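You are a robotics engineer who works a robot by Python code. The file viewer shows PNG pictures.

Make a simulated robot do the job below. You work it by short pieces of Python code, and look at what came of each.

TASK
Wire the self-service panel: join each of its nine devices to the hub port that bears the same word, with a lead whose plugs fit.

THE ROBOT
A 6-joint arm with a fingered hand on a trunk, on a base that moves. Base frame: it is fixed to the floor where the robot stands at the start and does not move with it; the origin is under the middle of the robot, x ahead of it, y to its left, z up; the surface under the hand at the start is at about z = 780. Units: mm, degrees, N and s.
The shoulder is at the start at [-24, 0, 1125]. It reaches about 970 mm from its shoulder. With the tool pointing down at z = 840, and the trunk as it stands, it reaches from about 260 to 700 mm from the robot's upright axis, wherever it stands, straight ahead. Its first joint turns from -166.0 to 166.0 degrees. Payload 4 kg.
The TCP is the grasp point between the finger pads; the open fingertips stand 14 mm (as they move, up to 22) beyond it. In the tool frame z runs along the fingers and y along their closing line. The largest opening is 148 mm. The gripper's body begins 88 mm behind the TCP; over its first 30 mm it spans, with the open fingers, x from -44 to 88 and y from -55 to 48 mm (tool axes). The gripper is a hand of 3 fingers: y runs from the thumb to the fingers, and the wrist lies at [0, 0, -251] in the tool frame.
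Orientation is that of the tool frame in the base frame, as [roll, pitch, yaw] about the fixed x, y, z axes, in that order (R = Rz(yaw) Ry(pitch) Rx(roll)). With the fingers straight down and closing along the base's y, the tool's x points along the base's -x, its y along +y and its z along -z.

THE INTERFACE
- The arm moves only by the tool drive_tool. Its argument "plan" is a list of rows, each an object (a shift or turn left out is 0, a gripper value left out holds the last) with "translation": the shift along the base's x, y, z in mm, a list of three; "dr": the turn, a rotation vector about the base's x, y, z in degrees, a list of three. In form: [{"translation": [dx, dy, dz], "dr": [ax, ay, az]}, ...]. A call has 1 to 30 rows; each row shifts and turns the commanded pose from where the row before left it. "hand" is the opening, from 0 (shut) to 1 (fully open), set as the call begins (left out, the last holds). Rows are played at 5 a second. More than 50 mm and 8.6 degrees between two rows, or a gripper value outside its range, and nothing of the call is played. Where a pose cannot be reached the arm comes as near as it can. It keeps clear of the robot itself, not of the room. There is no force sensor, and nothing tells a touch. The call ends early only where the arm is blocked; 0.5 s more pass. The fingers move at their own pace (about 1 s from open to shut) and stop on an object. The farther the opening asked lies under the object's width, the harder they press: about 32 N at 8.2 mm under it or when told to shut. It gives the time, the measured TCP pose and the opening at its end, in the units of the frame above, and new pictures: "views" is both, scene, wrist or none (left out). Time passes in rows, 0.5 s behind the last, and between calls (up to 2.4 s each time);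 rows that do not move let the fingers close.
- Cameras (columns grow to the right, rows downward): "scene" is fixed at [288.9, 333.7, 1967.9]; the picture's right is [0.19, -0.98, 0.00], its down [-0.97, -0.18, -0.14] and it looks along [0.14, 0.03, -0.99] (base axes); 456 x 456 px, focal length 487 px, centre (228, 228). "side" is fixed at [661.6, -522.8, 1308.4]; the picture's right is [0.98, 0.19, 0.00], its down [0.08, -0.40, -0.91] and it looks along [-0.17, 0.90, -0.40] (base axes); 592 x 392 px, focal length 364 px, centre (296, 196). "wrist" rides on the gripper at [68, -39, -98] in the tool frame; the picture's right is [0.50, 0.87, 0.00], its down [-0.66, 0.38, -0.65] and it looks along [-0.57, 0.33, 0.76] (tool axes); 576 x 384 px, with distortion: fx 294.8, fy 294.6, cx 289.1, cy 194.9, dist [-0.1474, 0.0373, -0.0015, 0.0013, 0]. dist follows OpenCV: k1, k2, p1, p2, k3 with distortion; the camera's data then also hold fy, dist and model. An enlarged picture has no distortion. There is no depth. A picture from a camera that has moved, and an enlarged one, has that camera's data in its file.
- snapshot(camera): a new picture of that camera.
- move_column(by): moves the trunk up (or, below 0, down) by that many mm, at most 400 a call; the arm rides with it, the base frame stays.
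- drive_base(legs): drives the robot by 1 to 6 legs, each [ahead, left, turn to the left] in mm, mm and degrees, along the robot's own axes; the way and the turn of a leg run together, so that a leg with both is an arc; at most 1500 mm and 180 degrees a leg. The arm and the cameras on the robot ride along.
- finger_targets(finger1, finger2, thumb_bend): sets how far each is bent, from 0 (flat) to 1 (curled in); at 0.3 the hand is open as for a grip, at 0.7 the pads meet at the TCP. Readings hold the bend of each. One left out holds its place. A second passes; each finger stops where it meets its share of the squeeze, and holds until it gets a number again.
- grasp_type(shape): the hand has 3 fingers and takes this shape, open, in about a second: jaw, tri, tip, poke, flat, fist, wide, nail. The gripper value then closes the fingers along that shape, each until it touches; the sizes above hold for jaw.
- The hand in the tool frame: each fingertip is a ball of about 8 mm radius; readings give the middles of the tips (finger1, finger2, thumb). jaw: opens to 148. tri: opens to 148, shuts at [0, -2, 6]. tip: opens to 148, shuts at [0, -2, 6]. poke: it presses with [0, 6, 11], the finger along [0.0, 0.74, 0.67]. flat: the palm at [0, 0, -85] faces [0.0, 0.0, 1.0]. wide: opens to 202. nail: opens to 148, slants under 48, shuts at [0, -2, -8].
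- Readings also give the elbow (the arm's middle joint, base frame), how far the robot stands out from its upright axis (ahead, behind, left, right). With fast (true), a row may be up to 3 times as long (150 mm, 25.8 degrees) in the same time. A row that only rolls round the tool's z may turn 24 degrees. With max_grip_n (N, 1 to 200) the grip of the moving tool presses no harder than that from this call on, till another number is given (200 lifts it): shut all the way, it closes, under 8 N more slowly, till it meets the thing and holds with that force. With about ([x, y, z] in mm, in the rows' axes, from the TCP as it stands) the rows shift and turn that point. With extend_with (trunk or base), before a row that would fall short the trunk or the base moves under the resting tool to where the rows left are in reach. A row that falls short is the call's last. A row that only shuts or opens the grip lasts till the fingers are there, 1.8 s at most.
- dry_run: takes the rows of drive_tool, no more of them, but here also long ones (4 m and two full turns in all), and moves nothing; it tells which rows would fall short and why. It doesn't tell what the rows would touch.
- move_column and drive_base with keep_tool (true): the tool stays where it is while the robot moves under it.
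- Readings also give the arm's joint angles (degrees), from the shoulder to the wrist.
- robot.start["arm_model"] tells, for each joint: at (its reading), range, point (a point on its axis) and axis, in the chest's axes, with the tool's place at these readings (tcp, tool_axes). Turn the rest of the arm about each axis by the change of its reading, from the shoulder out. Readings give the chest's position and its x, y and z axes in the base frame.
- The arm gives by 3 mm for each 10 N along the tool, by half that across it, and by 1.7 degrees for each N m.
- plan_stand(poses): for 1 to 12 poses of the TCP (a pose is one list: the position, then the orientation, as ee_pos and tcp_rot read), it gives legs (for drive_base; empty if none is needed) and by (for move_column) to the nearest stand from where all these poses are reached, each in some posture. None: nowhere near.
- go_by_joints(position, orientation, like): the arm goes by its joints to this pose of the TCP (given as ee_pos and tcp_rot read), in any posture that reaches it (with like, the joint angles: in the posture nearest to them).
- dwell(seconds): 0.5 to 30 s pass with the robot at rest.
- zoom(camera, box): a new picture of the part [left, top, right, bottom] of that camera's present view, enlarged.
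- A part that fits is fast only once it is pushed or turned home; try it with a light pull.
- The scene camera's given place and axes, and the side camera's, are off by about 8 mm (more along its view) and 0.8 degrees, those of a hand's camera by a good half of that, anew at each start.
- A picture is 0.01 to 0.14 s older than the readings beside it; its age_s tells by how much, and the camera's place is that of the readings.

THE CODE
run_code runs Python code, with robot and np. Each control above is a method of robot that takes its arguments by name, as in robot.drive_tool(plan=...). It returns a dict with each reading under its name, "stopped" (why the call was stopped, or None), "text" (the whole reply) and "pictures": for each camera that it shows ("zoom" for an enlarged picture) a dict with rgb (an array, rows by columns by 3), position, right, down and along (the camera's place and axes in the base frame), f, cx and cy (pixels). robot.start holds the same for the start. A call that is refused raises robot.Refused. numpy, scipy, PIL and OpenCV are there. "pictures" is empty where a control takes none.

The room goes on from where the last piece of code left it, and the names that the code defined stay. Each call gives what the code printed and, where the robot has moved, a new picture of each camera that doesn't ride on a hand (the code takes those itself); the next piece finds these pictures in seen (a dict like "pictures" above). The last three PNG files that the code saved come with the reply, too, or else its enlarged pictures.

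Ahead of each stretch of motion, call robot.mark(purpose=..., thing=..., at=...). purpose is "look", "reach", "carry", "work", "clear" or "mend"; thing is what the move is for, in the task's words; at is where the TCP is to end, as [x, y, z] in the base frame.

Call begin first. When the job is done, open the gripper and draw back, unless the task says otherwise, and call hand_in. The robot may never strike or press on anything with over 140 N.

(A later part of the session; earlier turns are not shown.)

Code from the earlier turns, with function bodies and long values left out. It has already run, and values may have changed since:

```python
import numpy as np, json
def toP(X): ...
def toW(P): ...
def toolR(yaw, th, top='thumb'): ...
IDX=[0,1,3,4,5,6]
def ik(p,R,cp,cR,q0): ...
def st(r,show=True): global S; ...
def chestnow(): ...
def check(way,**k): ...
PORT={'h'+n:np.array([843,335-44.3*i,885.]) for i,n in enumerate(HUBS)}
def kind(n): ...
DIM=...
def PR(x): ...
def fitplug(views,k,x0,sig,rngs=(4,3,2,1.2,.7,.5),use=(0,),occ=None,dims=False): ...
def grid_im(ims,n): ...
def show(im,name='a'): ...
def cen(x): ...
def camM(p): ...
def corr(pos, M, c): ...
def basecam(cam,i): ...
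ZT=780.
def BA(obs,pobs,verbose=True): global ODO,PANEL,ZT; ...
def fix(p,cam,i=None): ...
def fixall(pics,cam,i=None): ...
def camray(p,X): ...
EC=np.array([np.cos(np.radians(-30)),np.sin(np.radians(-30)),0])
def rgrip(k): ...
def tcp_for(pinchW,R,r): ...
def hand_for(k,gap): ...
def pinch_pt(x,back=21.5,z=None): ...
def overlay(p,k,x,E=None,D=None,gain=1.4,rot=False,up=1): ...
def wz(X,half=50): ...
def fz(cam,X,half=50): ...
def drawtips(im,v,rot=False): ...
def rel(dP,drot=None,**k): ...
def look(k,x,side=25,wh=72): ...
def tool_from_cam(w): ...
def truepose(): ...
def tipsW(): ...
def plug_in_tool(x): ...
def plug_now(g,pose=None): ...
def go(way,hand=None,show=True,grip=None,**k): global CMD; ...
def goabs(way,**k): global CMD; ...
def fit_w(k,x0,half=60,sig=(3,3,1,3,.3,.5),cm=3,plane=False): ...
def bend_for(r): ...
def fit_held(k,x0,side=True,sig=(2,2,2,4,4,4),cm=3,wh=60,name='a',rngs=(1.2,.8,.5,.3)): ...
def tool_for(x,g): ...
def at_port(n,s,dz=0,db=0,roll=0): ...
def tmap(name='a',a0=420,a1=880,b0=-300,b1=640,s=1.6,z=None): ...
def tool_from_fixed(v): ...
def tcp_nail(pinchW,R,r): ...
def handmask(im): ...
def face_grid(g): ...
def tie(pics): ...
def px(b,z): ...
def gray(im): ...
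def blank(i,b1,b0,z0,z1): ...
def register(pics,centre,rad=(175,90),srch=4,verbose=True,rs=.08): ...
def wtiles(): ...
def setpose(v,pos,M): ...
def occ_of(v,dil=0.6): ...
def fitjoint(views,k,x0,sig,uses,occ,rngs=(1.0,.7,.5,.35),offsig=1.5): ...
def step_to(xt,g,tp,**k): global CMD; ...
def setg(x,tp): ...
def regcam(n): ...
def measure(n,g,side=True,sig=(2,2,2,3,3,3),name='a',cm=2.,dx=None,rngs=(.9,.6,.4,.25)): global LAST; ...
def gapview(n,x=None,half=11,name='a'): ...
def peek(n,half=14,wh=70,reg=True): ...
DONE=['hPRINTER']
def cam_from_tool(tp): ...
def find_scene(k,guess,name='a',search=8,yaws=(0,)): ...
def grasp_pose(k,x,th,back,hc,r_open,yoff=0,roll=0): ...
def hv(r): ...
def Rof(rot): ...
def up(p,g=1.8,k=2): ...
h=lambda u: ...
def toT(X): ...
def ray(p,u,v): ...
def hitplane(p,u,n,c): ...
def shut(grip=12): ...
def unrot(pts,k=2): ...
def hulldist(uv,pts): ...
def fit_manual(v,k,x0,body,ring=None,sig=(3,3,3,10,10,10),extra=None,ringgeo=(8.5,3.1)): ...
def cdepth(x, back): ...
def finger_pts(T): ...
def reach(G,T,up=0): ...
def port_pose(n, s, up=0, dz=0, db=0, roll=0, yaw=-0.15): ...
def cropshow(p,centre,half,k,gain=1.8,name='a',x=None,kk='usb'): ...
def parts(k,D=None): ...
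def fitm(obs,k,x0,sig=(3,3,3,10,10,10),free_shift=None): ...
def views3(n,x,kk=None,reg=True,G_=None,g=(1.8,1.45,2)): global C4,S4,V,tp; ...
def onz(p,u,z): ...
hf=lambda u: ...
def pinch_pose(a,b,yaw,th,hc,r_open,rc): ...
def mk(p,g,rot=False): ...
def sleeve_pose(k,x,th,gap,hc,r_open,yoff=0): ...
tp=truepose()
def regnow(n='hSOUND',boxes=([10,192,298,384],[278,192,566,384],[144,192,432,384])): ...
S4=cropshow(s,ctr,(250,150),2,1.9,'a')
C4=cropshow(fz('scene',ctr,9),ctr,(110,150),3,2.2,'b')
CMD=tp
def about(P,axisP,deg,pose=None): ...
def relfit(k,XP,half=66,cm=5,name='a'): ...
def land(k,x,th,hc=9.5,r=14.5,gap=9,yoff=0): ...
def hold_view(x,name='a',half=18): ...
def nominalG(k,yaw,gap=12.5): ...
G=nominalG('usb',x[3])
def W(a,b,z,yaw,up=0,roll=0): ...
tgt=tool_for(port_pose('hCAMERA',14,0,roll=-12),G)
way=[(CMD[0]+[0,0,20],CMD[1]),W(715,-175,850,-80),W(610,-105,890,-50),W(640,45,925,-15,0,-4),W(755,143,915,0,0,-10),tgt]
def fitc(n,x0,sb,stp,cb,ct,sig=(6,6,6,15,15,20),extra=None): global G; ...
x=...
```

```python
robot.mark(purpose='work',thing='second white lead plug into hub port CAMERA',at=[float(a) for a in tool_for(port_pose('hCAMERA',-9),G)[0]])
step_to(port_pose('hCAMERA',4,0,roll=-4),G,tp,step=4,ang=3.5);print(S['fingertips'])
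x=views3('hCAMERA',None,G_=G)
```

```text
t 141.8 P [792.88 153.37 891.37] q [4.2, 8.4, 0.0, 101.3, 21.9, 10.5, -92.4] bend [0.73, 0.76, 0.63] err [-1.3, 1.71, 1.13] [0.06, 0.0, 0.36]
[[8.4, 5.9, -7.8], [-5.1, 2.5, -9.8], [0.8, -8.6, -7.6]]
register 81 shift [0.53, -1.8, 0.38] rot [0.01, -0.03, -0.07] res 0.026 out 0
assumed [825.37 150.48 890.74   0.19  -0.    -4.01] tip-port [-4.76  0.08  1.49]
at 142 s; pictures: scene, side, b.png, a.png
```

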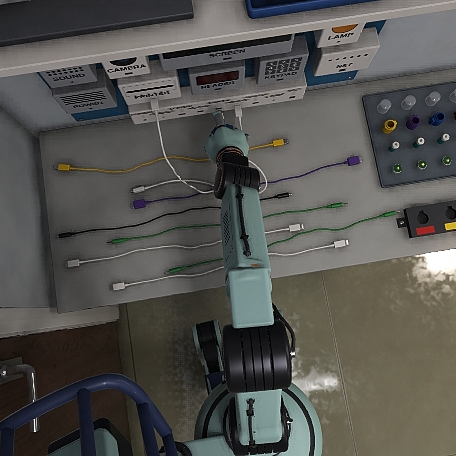

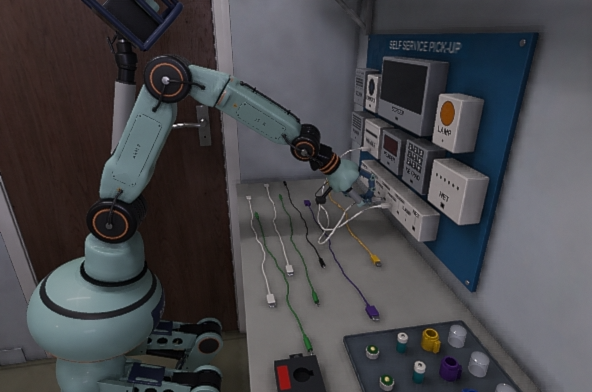

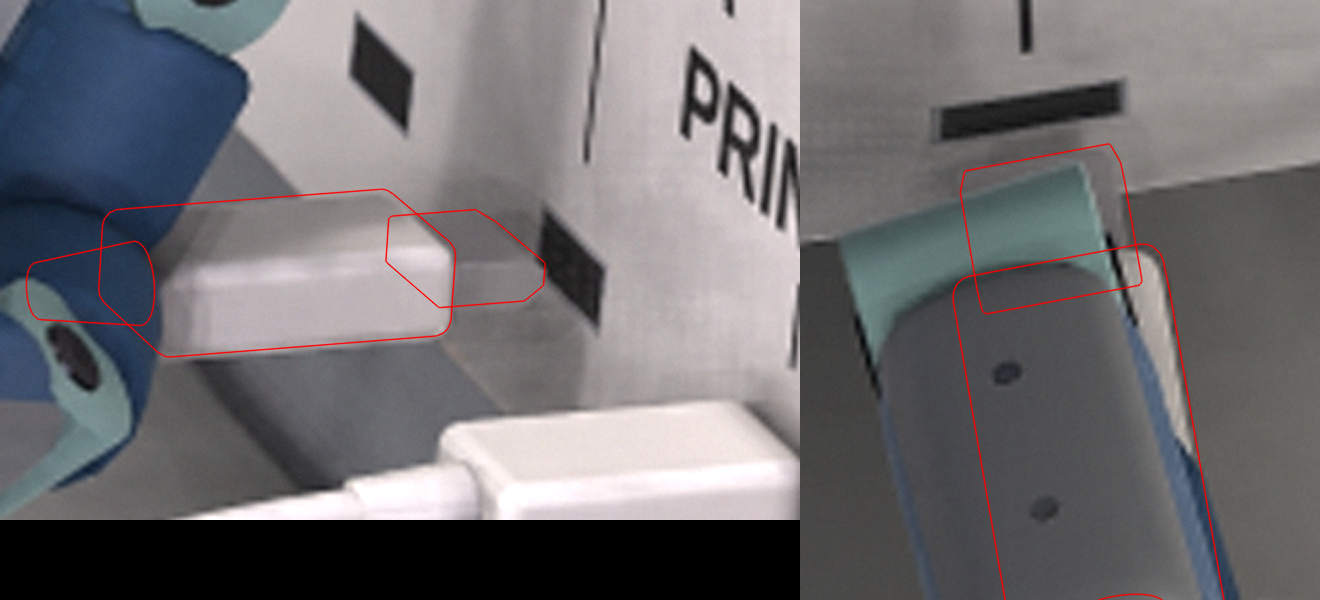

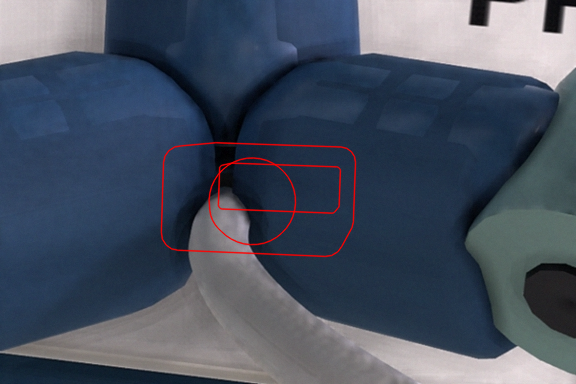

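```python
CMD=tp
G=setg(x+np.array([-0.1,0.2,-0.25,0,0,0]),tp)
go([tool_for(port_pose('hCAMERA',2,0,roll=-2),G),tool_for(port_pose('hCAMERA',0.5,0,roll=-1.5),G),tool_for(port_pose('hCAMERA',-4,0,roll=-1),G)],step=1.8,ang=1.5);print(S['fingertips'])
x=views3('hCAMERA',None,G_=G);print('tcp-cmd',toP(tp[0]-CMD[0]))
```

```text
t 143.6 P [800.36 153.58 890.63] q [5.2, 9.7, 0.0, 99.6, 32.9, 12.3, -101.0] bend [0.73, 0.76, 0.63] err [-1.92, 2.19, 0.09] [0.22, 0.1, -0.08]
[[8.4, 5.9, -7.8], [-5.1, 2.5, -9.8], [0.8, -8.6, -7.6]]
register 88 shift [0.42, -2.18, -0.26] rot [-0.09, -0.01, -0.0] res 0.027 out 0
assumed [832.64 150.4  889.27  -0.24  -0.01  -0.77] tip-port [ 2.51 -0.07  0.03]
tcp-cmd [-1.49 -0.01  0.04]
at 144 s; pictures: scene, side, b.png, a.png
```

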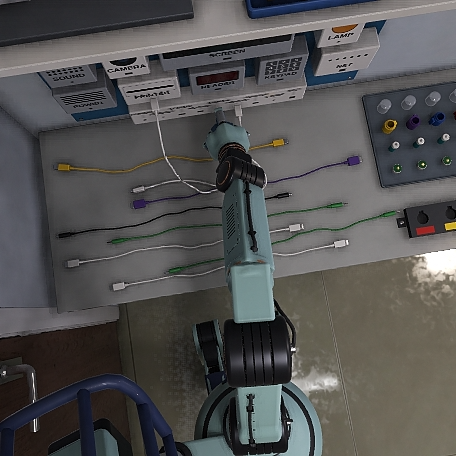

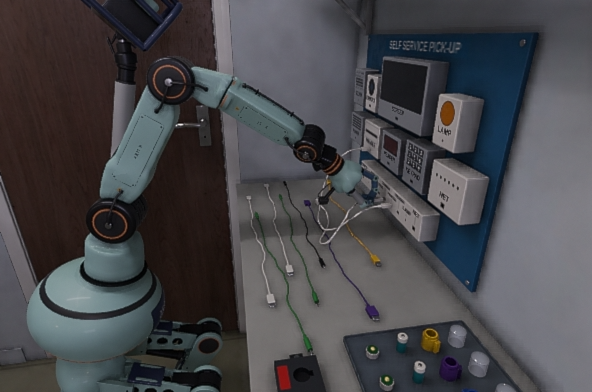

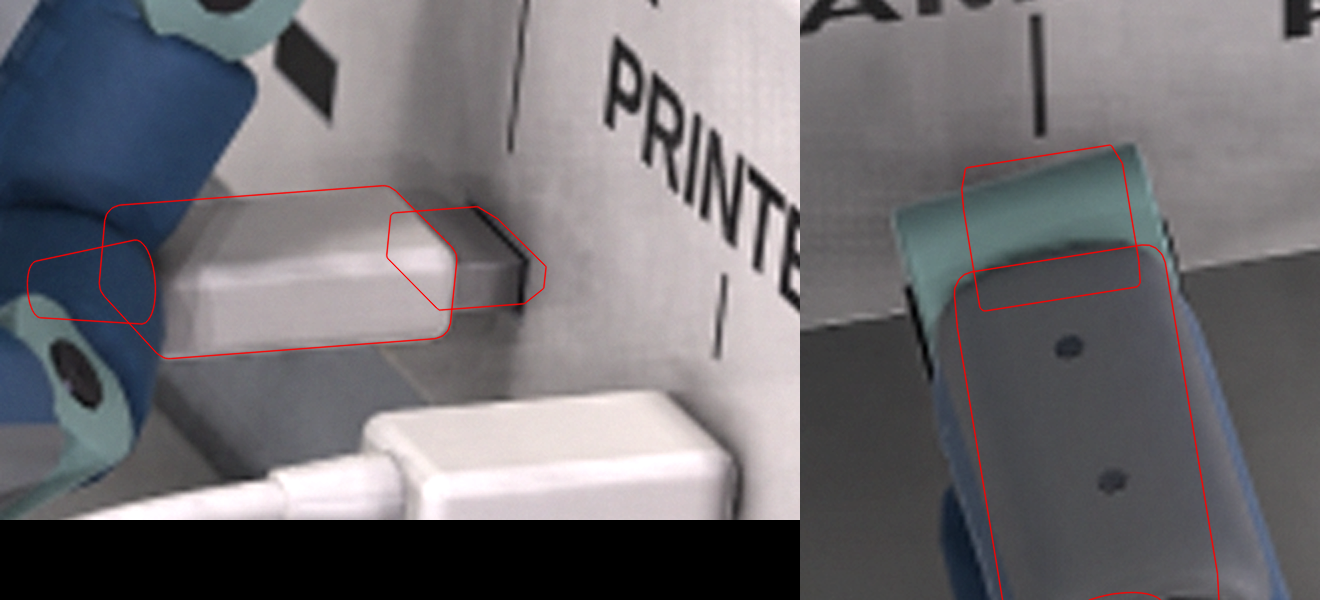

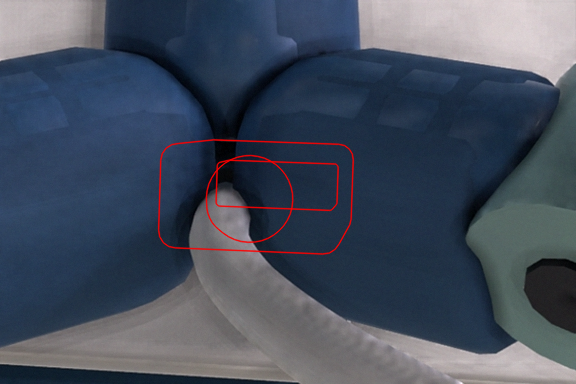

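```python
rel([12,-0.2,-0.8],step=2.2);print(S['fingertips'])
x=views3('hCAMERA',port_pose('hCAMERA',-9));print('tcp-cmd',toP(tp[0]-CMD[0]),toP(tp[0]))
```

```text
t 145.1 P [809.15 151.85 889.2 ] q [5.1, 11.1, 0.0, 97.5, 30.7, 13.1, -98.8] bend [0.73, 0.76, 0.63] err [-5.13, 0.66, -0.53] [0.33, 0.22, -0.03]
[[8.4, 5.9, -7.8], [-4.3, 2.9, -9.5], [0.8, -8.6, -7.6]]
register 88 shift [0.36, -0.57, 0.08] rot [-0.14, -0.03, -0.08] res 0.024 out 0
assumed [839.13 150.45 889.24  -0.15   0.     0.  ] tip-port [ 9. -0.  0.]
tcp-cmd [-4.75  0.04 -0.13] [809.53 151.23 889.6 ]
at 145 s; pictures: scene, side, b.png, a.png
```

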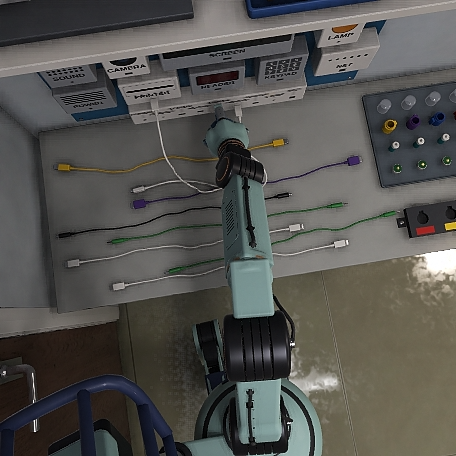

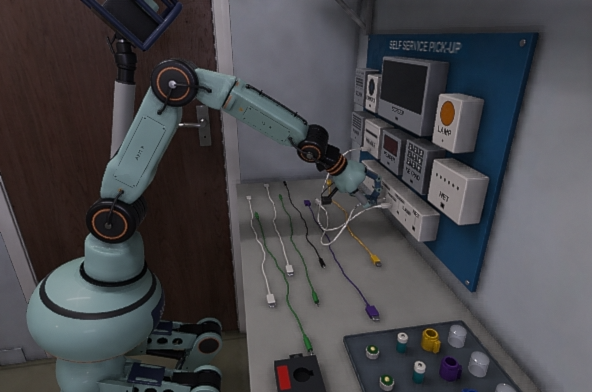

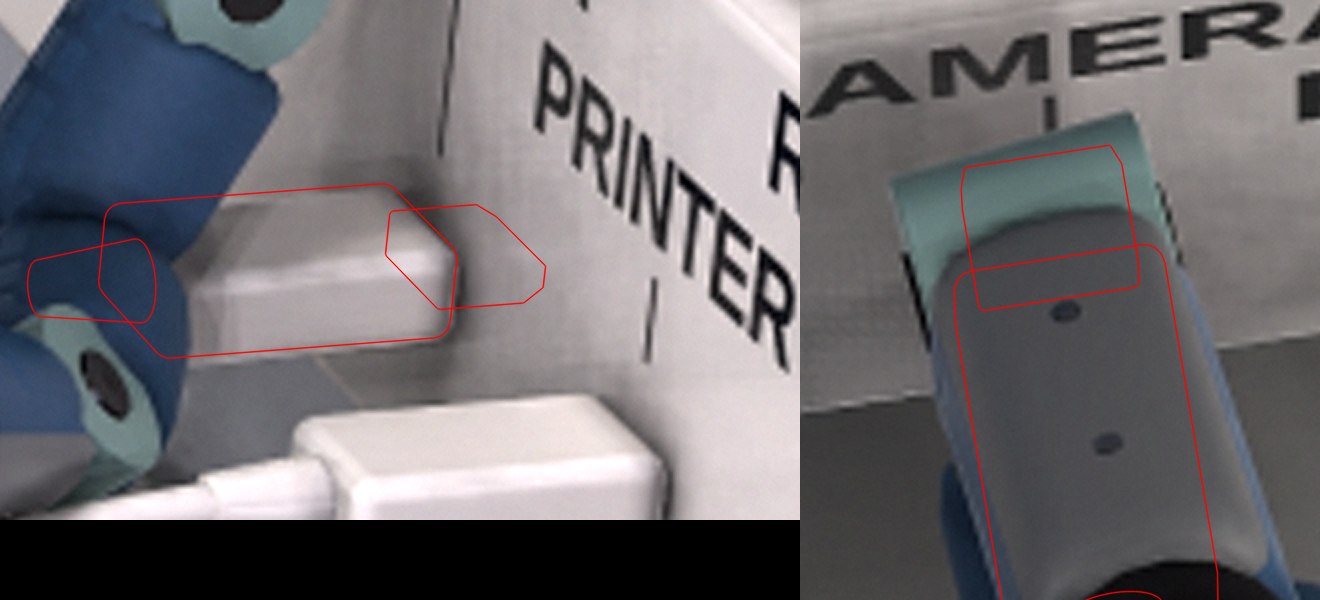

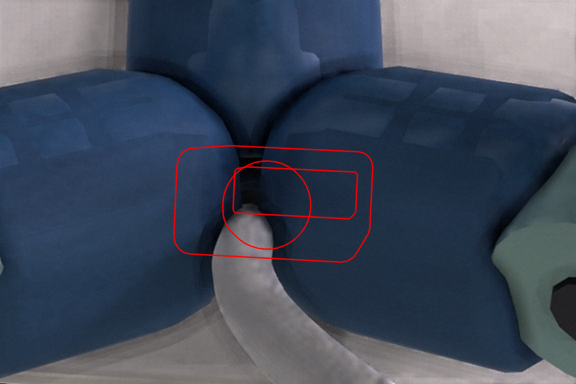

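```python
rel([-6.6,0,0.4],step=3.5)
gapview('hCAMERA',name='b');tmap('a',a0=540,a1=860,b0=-60,b1=620,s=2.0)
pos,M,tp=regcam('hCAMERA');print('tcp-cmd',toP(tp[0]-CMD[0]))
```

```text
t 145.9 P [808.79 151.91 889.3 ] q [5.1, 10.7, 0.0, 98.1, 31.8, 12.6, -99.8] bend [0.73, 0.76, 0.63] err [1.1, 0.72, -0.83] [0.38, -0.06, 0.07]
register 88 shift [0.18, -0.45, -0.1] rot [-0.1, -0.16, -0.18] res 0.024 out 0
tcp-cmd [ 1.33 -0.07 -0.7 ]
at 146 s; pictures: scene, side, b.png, a.png
```

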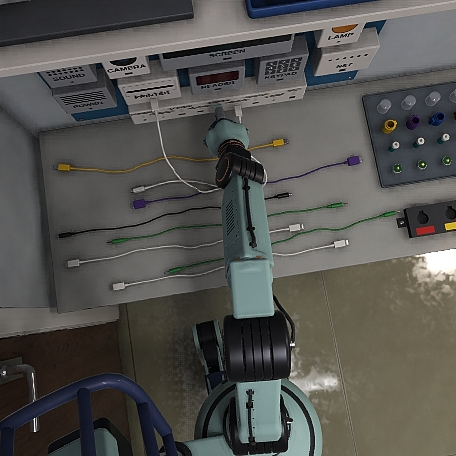

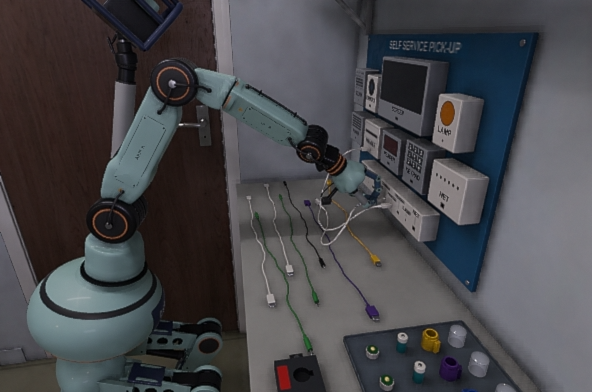

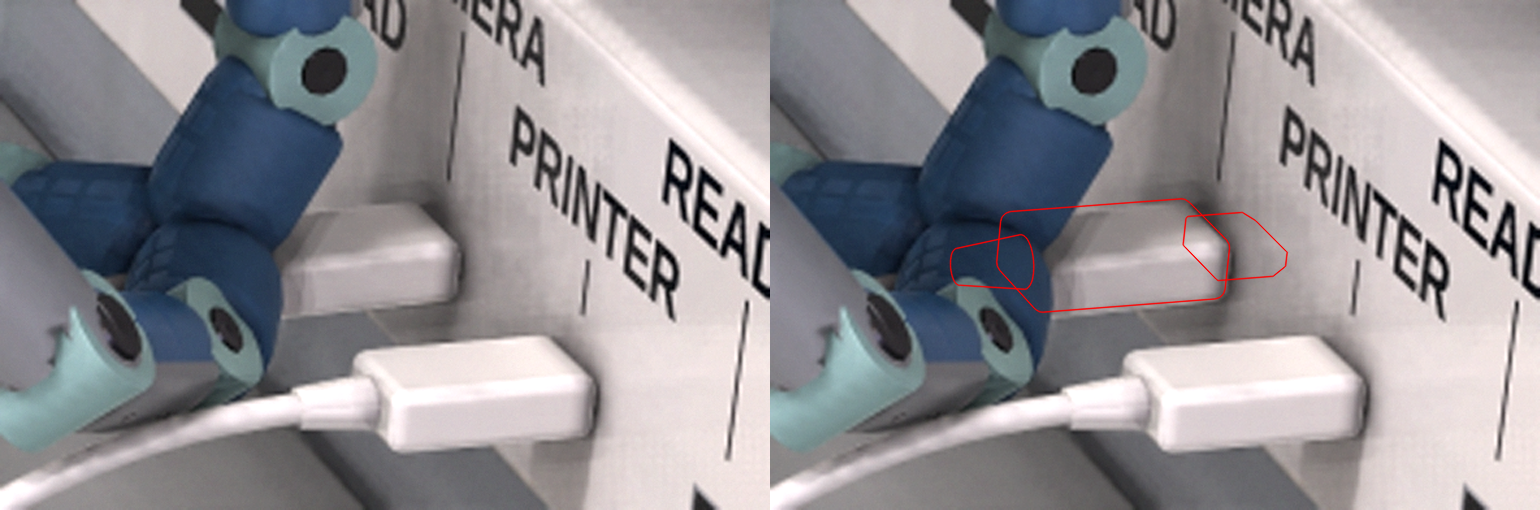

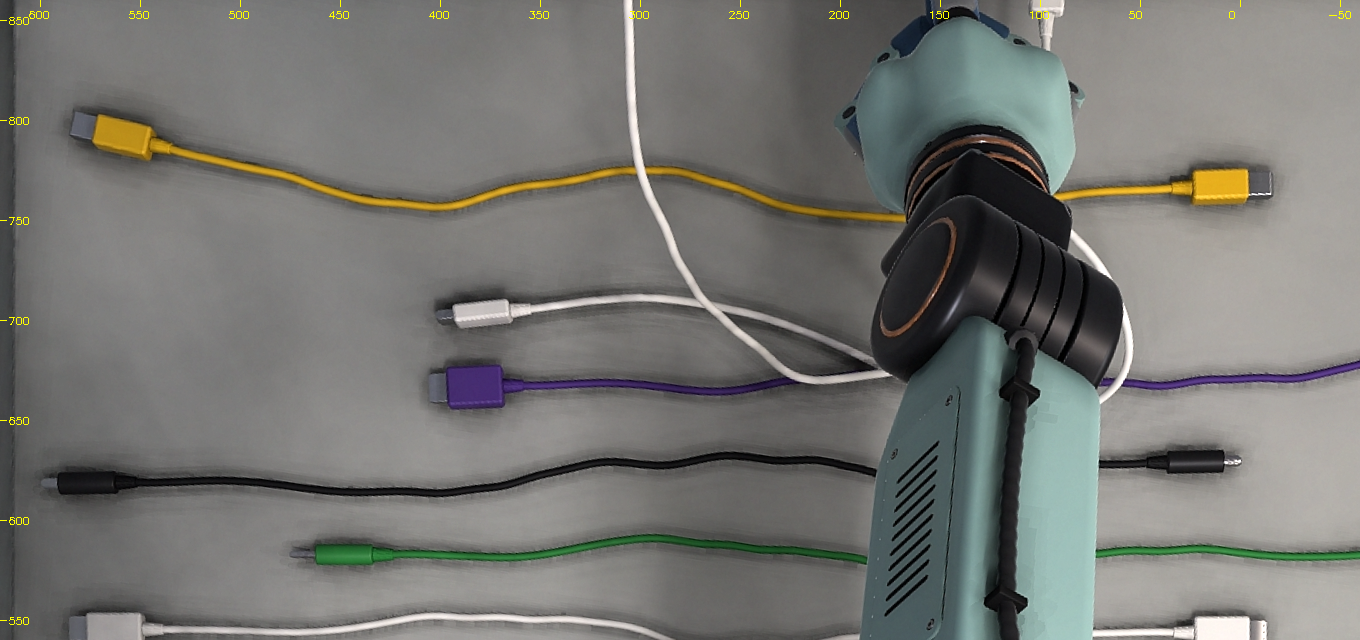

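```python
DONE.append('hCAMERA')
x0=np.array([702,393,ZT+7.85,93,0,-90.])
c=fz('scene',cen(x0),16);s=fz('side',cen(x0),14)
x,EE,D=fitplug([c,s],'usb',x0,[3,3,.5,6,2,10],rngs=(2,1.2,.7,.5));print(x)
show(grid_im([overlay(c,'usb',x,EE[0][0],gain=1.5),overlay(s,'usb',x,EE[1][0],gain=1.6)],2),'a')
XP=x
s=fz('side',toW([720,250,880]),75);c=fz('scene',toW([720,250,880]),70);show(up(s,1.6),'b');show(up(c,1.4),'c')
```

```text
[700.77 391.72 787.    95.99   0.37 -91.37]
at 146 s; pictures: a.png, b.png, c.png
```

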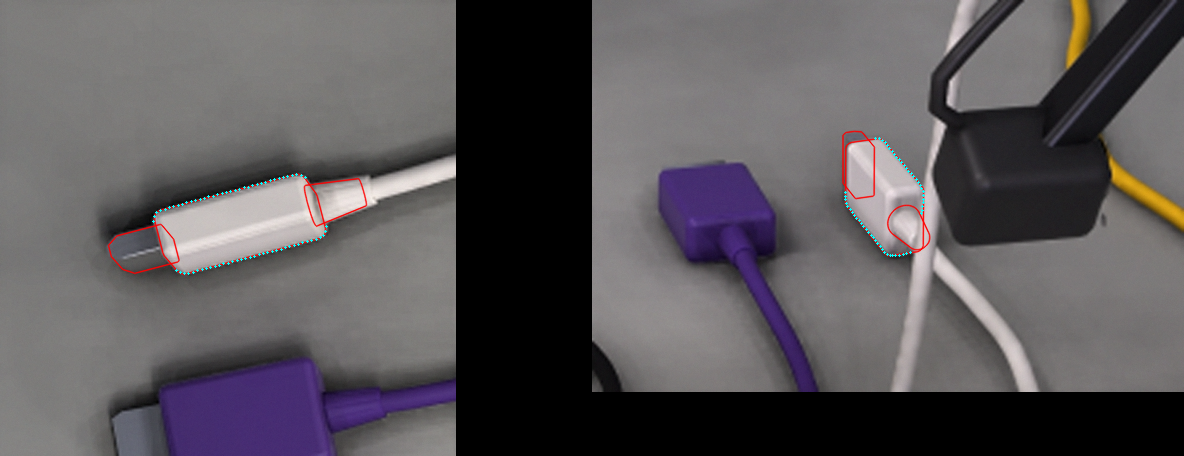

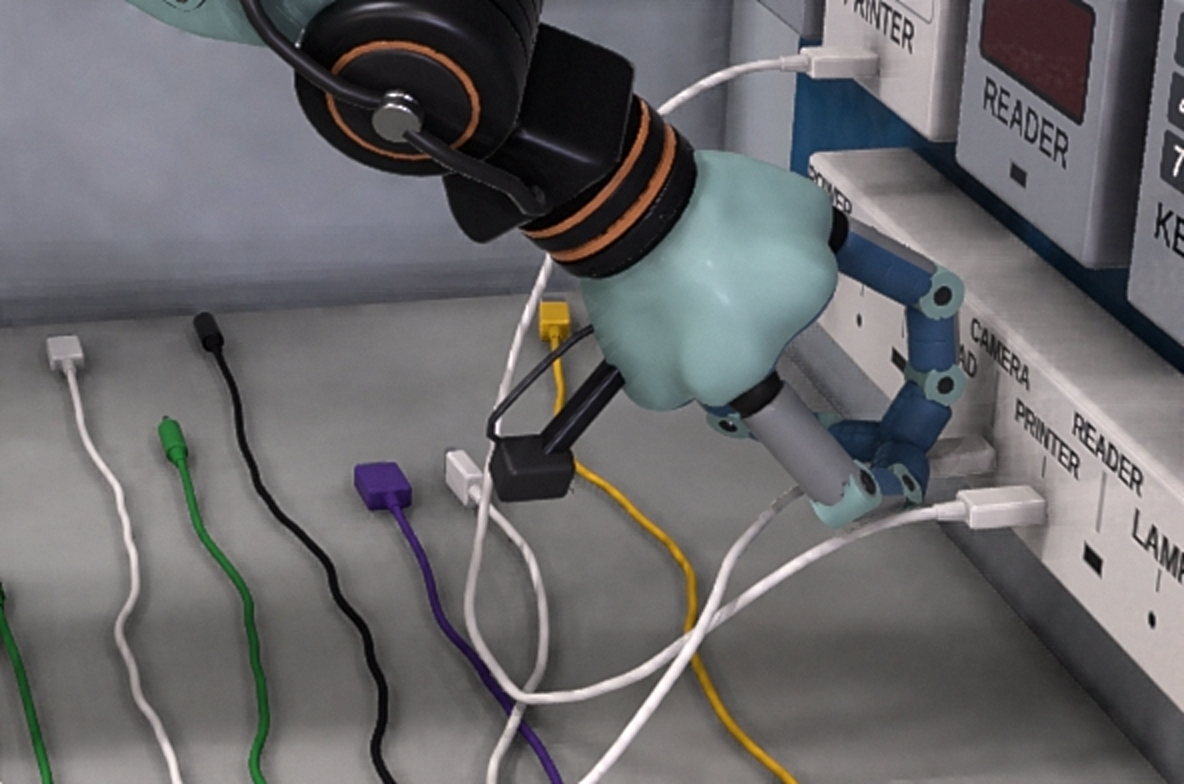

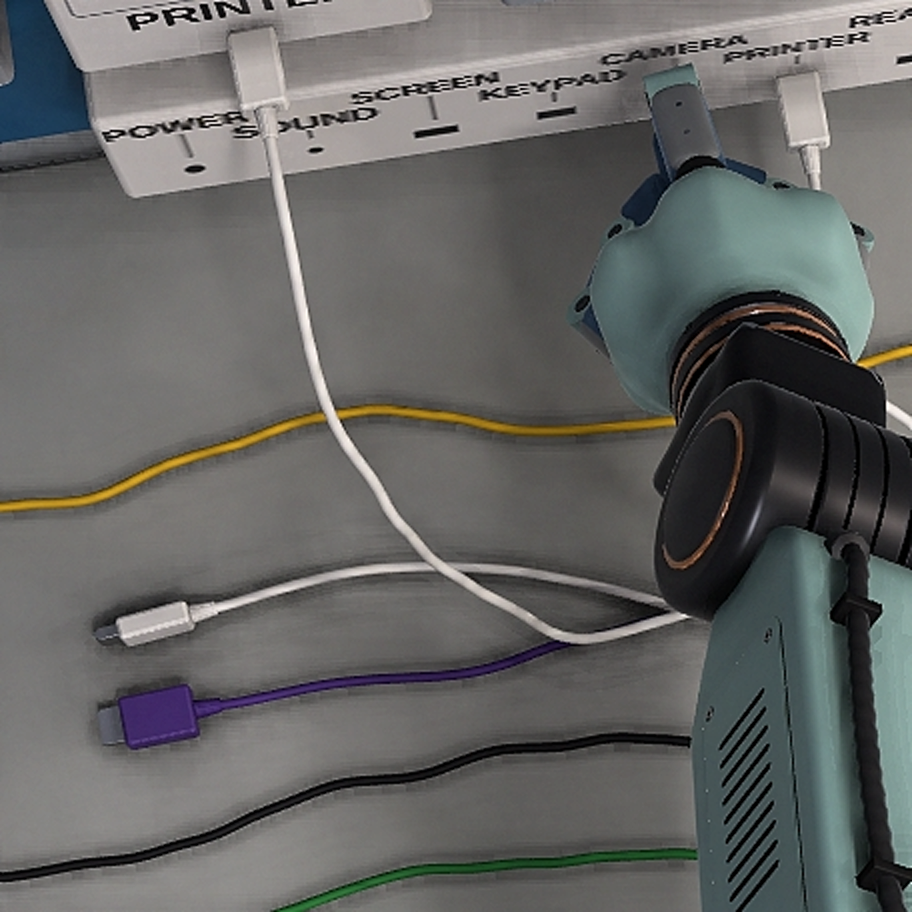

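```python
def curve3(va,pa,vb,pb,k=2):
    pb=np.array(pb,float);tt=np.linspace(0,len(pb)-1,400);B=np.c_[np.interp(tt,range(len(pb)),pb[:,0]),np.interp(tt,range(len(pb)),pb[:,1])]
    rb=[ray(vb,*((u+.5)/k-.5)) for u in B];out=[]
    for u in np.array(pa,float):
        o,d=ray(va,*((u+.5)/k-.5));best=None
        for o2,d2 in rb:
            t=np.linalg.lstsq(np.c_[d,-d2],o2-o,rcond=None)[0];e=np.linalg.norm(o+t[0]*d-o2-t[1]*d2)
            if best is None or e<best[0]: best=(e,o+t[0]*d)
        out.append(np.r_[toP(best[1]),best[0]])
    return np.array(out)
print(curve3(s,[(720,76),(670,105),(548,260),(510,370),(487,490),(470,600),(490,665),(530,697),(620,683),(720,620)],c,[(272,150),(285,230),(305,340),(330,415),(390,510),(440,568),(520,612),(575,640),(680,617)]))
```

```text
[[777.07 289.29 992.03   0.24]
 [757.7  289.54 981.38   0.11]
 [708.84 280.54 924.13   0.09]
 [691.93 268.76 883.9    0.09]
 [678.94 248.59 842.63   0.13]
 [663.14 208.02 816.59   0.01]
 [669.37 198.98 792.93   0.02]
 [698.88 246.89 750.01   0.05]
 [748.56 285.84 730.54   0.02]
 [797.49 304.8  746.07   0.06]]
at 146 s; pictures: none, as the robot has not moved
```

```python
c0=toP(cen(XP))
a1=pinch_pose(c0[0]+2,c0[1]+3,92,34,48,20,20);a2=pinch_pose(c0[0]+3,c0[1]-1,92,34,22,20,20)
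r1=(CMD[0]+toW([-22,-2,20]),CMD[1])
way=[r1,(toW([690,175,975]),toolR(15,42,'f2')),(toW([635,300,960]),toolR(50,36,'f2')),(toW([672,412,880]),toolR(85,34,'f2')),a1,a2]
np.set_printoptions(precision=1);print(check(way,step=40,ang=7));np.set_printoptions(precision=2)
```

```text
[[   5.6    7.4  100.6   31.    13.5  -99.5    0.   792.3  148.9  904.4  609.3  140.2 1076. ]
 [   6.6    2.1  103.1   31.9   18.6 -101.5    0.   762.3  153.8  930.1  583.8  136.4 1105.6]
 [   7.7   -3.4  105.1   32.2   25.  -103.     0.   728.8  162.5  956.6  556.7  133.8 1137.1]
 [   8.6   -7.6  106.9   33.    30.6 -105.     0.   698.7  171.9  973.5  533.7  132.3 1158.5]
 [   9.5   -9.8  108.7   36.6   35.  -112.2    0.   676.6  182.7  974.7  519.9  128.9 1163.3]
 [   8.9  -11.1  109.9   38.4   38.7 -118.3    0.   658.5  202.8  973.3  512.1  133.7 1165.1]
 [   6.7  -11.7  110.4   38.4   41.5 -122.     0.   644.6  229.1  970.8  510.1  146.  1165.7]
 [   3.7  -11.2  109.9   37.5   43.9 -124.5    0.   635.8  257.6  967.4  514.8  162.  1165.4]
 [   0.7   -9.5  108.    36.6   46.4 -126.9    0.   633.   284.3  963.2  526.9  177.9 1164.3]
 [  -1.4   -6.6  104.9   36.2   49.4 -130.2    0.   636.7  306.   958.4  545.9  190.2 1161.7]
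 [  -3.9   -2.9  101.5   36.1   51.5 -133.9    0.   644.5  331.1  949.7  568.1  206.9 1154. ]
 [  -6.7    1.5   97.7   35.8   53.1 -137.3    0.   653.8  359.2  936.7  592.7  228.3 1141.9]
 [  -9.1    6.3   93.6   35.5   55.  -141.1    0.   662.7  385.3  920.1  617.5  249.6 1126.3]
 [ -10.6   10.9   89.7   35.3   57.4 -145.7    0.   669.4  404.6  900.9  640.6  265.8 1108.1]
 [ -10.9   14.9   86.8   35.3   60.1 -151.5    0.   672.   412.   879.8  659.8  272.2 1087.9]
 [  -9.    20.4   82.4   35.9   62.6 -157.2    0.   691.2  402.   850.8  689.   261.7 1058.9]
 [  -7.5   25.4   79.7   36.5   63.2 -162.3    0.   704.6  392.3  815.6  709.5  252.  1023.7]
 [  -7.2   26.4   80.7   37.2   61.8 -163.8    0.   704.7  390.1  800.2  709.6  249.8 1008.3]]
at 146 s; pictures: none, as the robot has not moved
```

```python
robot.mark(purpose='clear',thing='hub CAMERA plug',at=[float(a) for a in r1[0]])
go([r1],hand=hv(14.5),step=14,show=False)
a3=pinch_pose(c0[0]+21,c0[1]-2,92,34,22.5,20,20)
robot.mark(purpose='mend',thing='second white lead, other plug: tip it flat again',at=[float(a) for a in a3[0]])
go(way[1:-1],hand=hv(20),step=40,ang=7.5)
go([a2],step=13)
hold_view(XP)
```

```text
t 150.7 P [702.69 395.19 824.52] q [-7.8, 25.0, 0.0, 78.7, 36.2, 64.3, -161.1] bend [0.69, 0.69, 0.57] err [-1.04, 1.14, -1.71] [0.1, 0.17, 0.09]
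t 151.7 P [704.52 391.22 798.52] q [-7.3, 26.6, 0.0, 80.2, 37.2, 62.0, -163.5] bend [0.69, 0.69, 0.57] err [-0.21, 1.17, -1.71] [0.05, 0.17, -0.12]
at 152 s; pictures: scene, side, a.png
```

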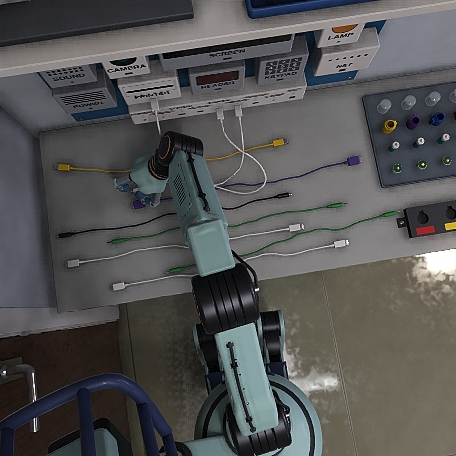

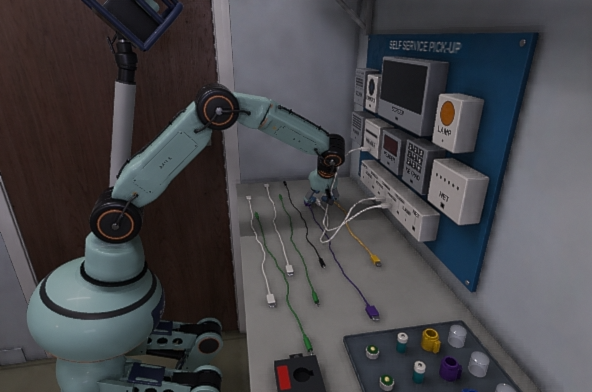

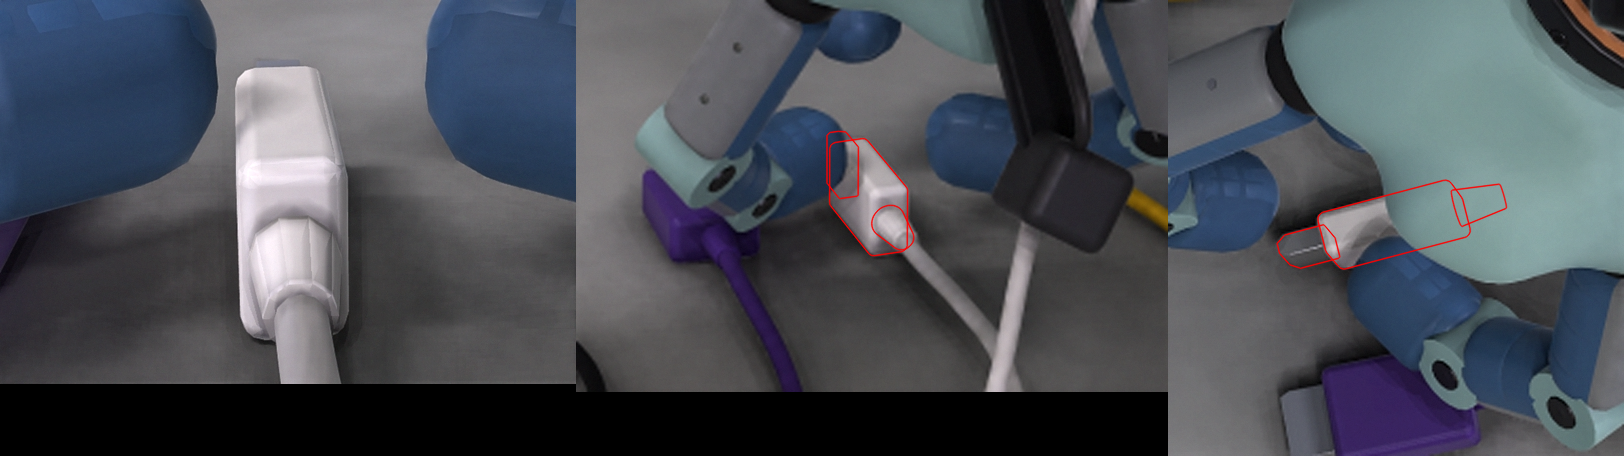

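```python
go([a3],step=6)
XP2=np.array([c0[0]+11,XP[1],ZT+4.5,94,0,0.])
pg,Rg=sleeve_pose('usb',XP2,34,17,9.5,14.5);pre=pg+[0,0,19]
robot.mark(purpose='reach',thing='second white lead, other plug (CAMERA device)',at=[float(a) for a in pg])
go([(CMD[0]+toW([-2,-6,6]),CMD[1]),(pre,Rg)],step=10)
hold_view(XP2)
```

```text
t 153.0 P [722.72 390.47 799.65] q [-6.9, 29.3, 0.0, 75.2, 36.5, 64.0, -162.2] bend [0.69, 0.69, 0.57] err [-0.01, 1.42, -1.08] [0.06, 0.11, -0.15]
t 154.4 P [714.14 360.37 803.78] q [-3.8, 28.0, 0.0, 76.8, 36.7, 66.5, -166.7] bend [0.69, 0.69, 0.57] err [-1.4, 2.39, -1.41] [0.04, -0.06, -0.33]
at 155 s; pictures: scene, side, a.png
```

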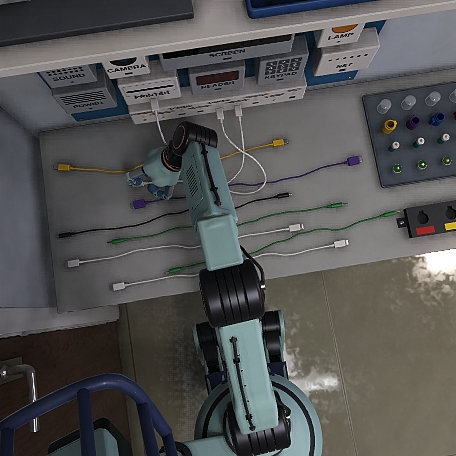

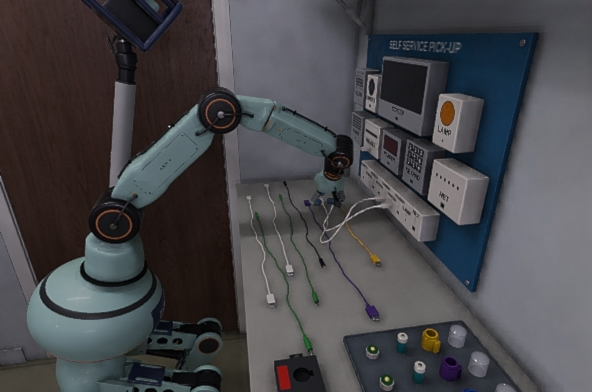

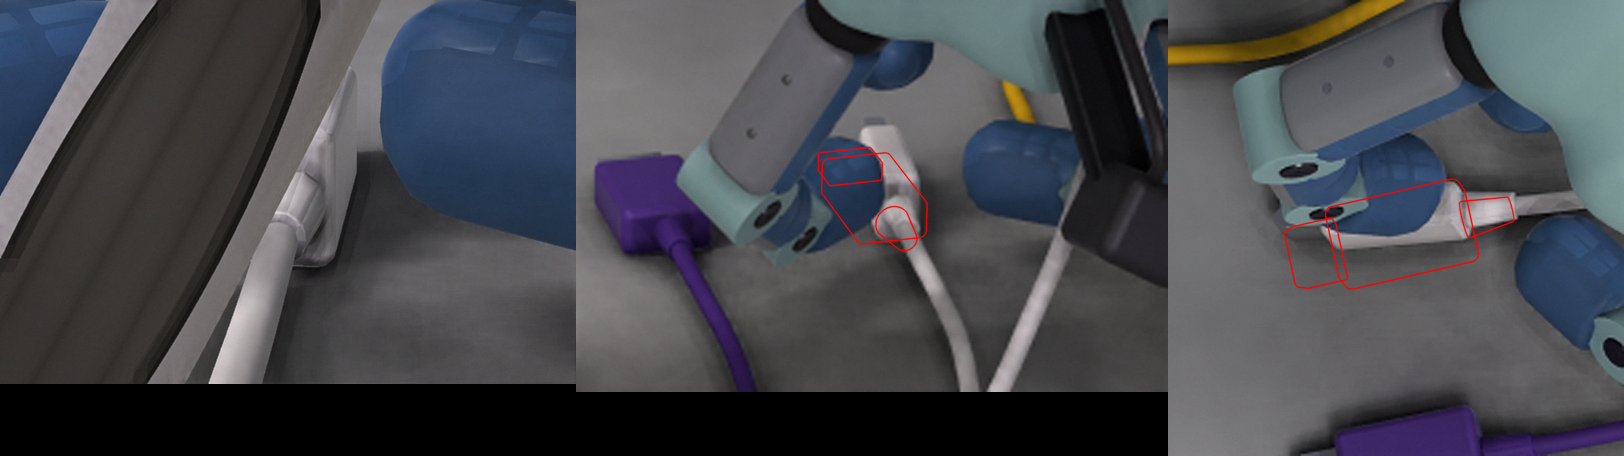

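```python
x0=np.array([719,391,ZT+7.85,85,0,-90.])
c=fz('scene',cen(x0),16);s=fz('side',cen(x0),14)
x,EE,D=fitplug([c,s],'usb',x0,[3,3,.5,6,2,10],rngs=(2.5,1.5,1,.6),use=(0,2),occ=[occ_of(c),occ_of(s)]);print(x)
show(grid_im([overlay(c,'usb',x,EE[0][0],gain=1.5),overlay(s,'usb',x,EE[1][0],gain=1.6)],2),'a')
XP=x
s=fz('side',toW([720,270,870]),45);show(up(s,1.6),'b')
pg,Rg=sleeve_pose('usb',np.r_[XP[:4],0,0],38,9.5,13,18)
for pit in (0,-20):
    Gt=setg(np.r_[XP[:4],pit,-90],(pg,Rg))
    for roll in (0,180):
        p,R=tool_for(port_pose('CAMERA',0,0,roll=roll),Gt);cp,cR=chestnow()
        q,e=ik(p,R,cp,cR,[-10,5,0,70,30 if roll==0 else -60,50,-120 if roll==0 else 40]);print(pit,roll,np.round(q[IDX]),round(e,1),toP(p-251*R[:,2]))
```

```text
[718.12 390.81 787.22  85.74   0.3  -90.92]
0 0 [  8.  11.  87. 104.  63. -85.] 0.0 [ 650.75  116.95 1119.34]
0 180 [-37.  30.  58. -98.  89. -50.] 0.0 [ 651.8   521.09 1119.34]
-20 0 [  -1.    2.  100.  127.   39. -104.] 0.0 [ 592.64  190.62 1119.34]
-20 180 [ -34.   15.   85. -106.   69.  -38.] 0.0 [ 593.31  447.73 1119.34]
at 155 s; pictures: a.png, b.png
```

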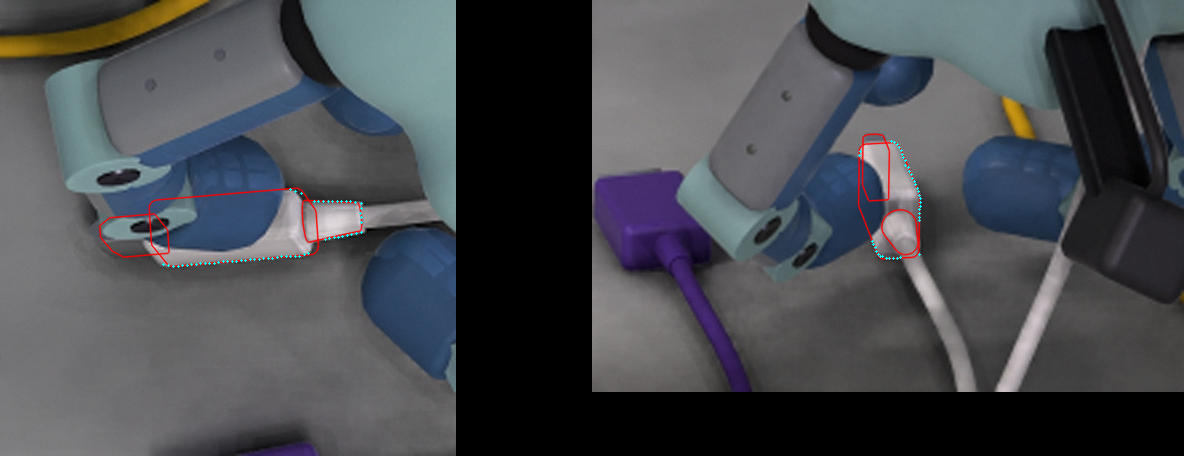

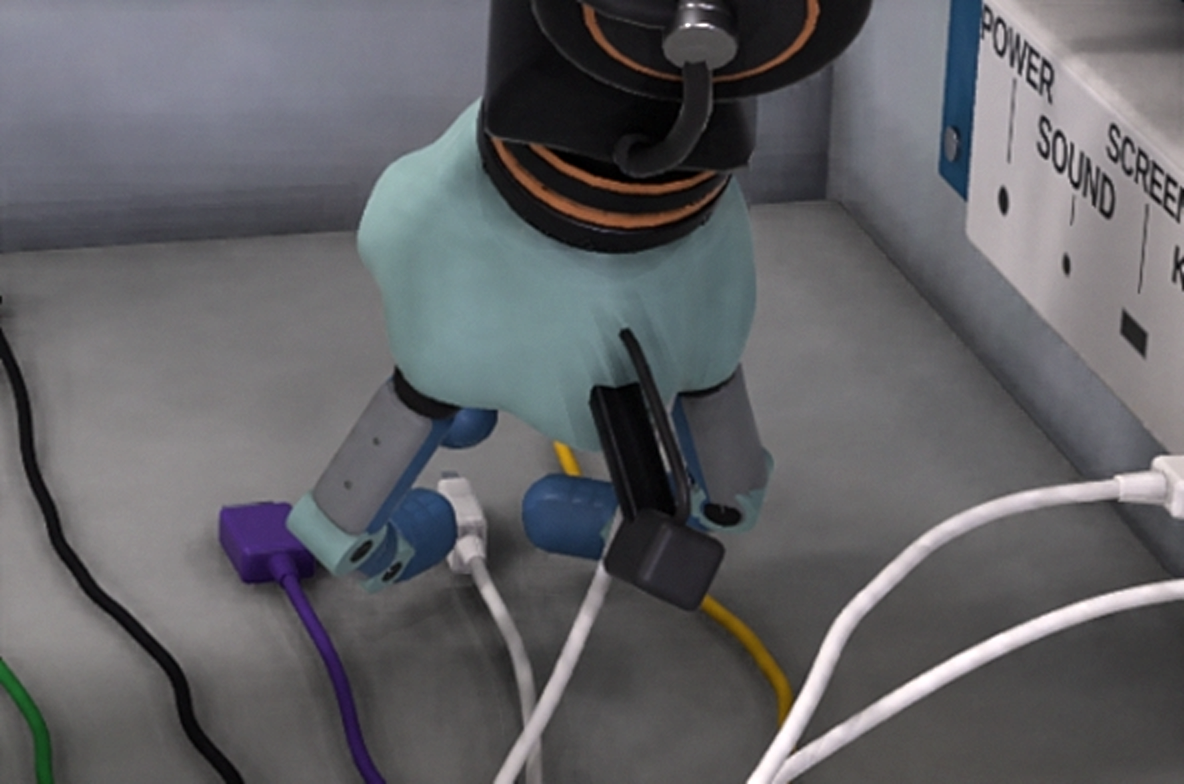

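```python
xe=np.r_[XP[0],XP[1]-1.0,XP[2:4],0,0]
go([sleeve_pose('usb',xe,37,15,23,18),sleeve_pose('usb',xe,38,11,14,18),sleeve_pose('usb',xe,38,9.5,13,18)],hand=hv(18),step=6,ang=3.5)
hold_view(XP)
```

```text
t 156.1 P [714.89 365.49 791.05] q [-3.2, 26.8, 0.0, 83.2, 43.7, 59.8, -166.5] bend [0.7, 0.7, 0.58] err [-1.39, 0.39, -0.46] [-0.21, 0.41, 0.04]
at 156 s; pictures: scene, side, a.png
```

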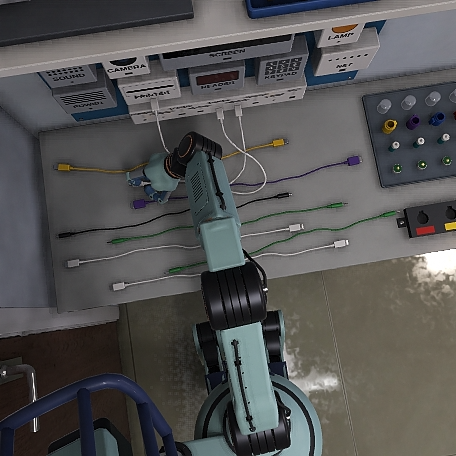

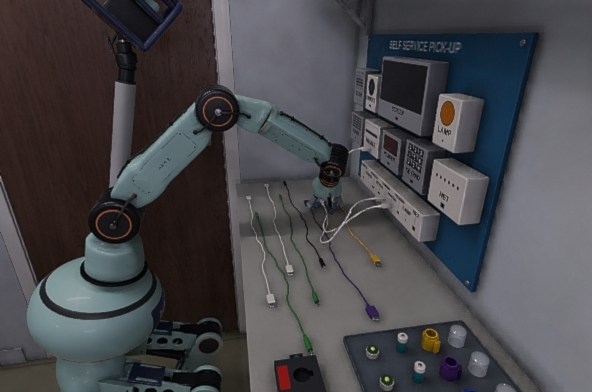

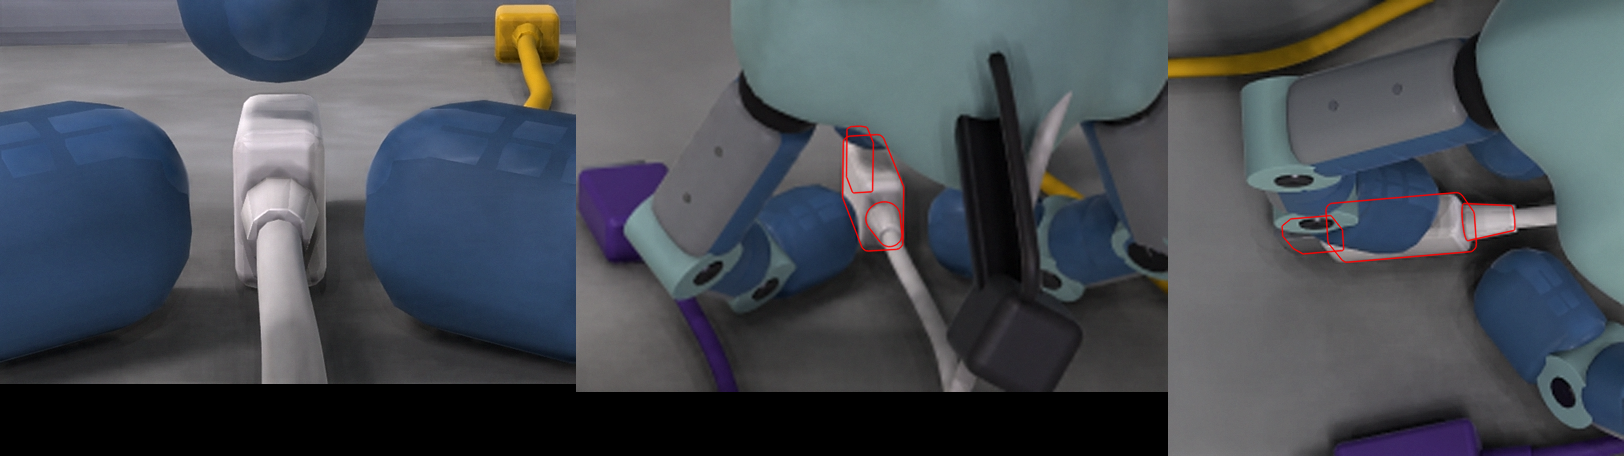

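```python
shut(12)
hold_view(XP,'b')
robot.mark(purpose='carry',thing='second white lead plug to the CAMERA device',at=[float(a) for a in toW(PORT['CAMERA']-[50,0,0])])
rel([0,2,24],step=8);print(S['fingertips'])
hold_view(XP+np.array([0,4,24,0,0,0]))
```

```text
t 157.6 tips [[6.7, 7.8, -8.4], [-5.1, 2.5, -11.8], [0.2, -10.2, -9.4]] [0.74, 0.76, 0.62] None
t 159.0 P [714.99 368.33 815.  ] q [-3.5, 25.1, 0.0, 81.9, 42.6, 61.8, -163.9] bend [0.74, 0.76, 0.62] err [-1.29, 1.23, -0.5] [-0.28, 0.39, 0.0]
[[8.3, 7.2, -7.4], [-4.4, 2.9, -11.1], [-0.1, -11.6, -8.3]]
at 159 s; pictures: scene, side, b.png, a.png
```

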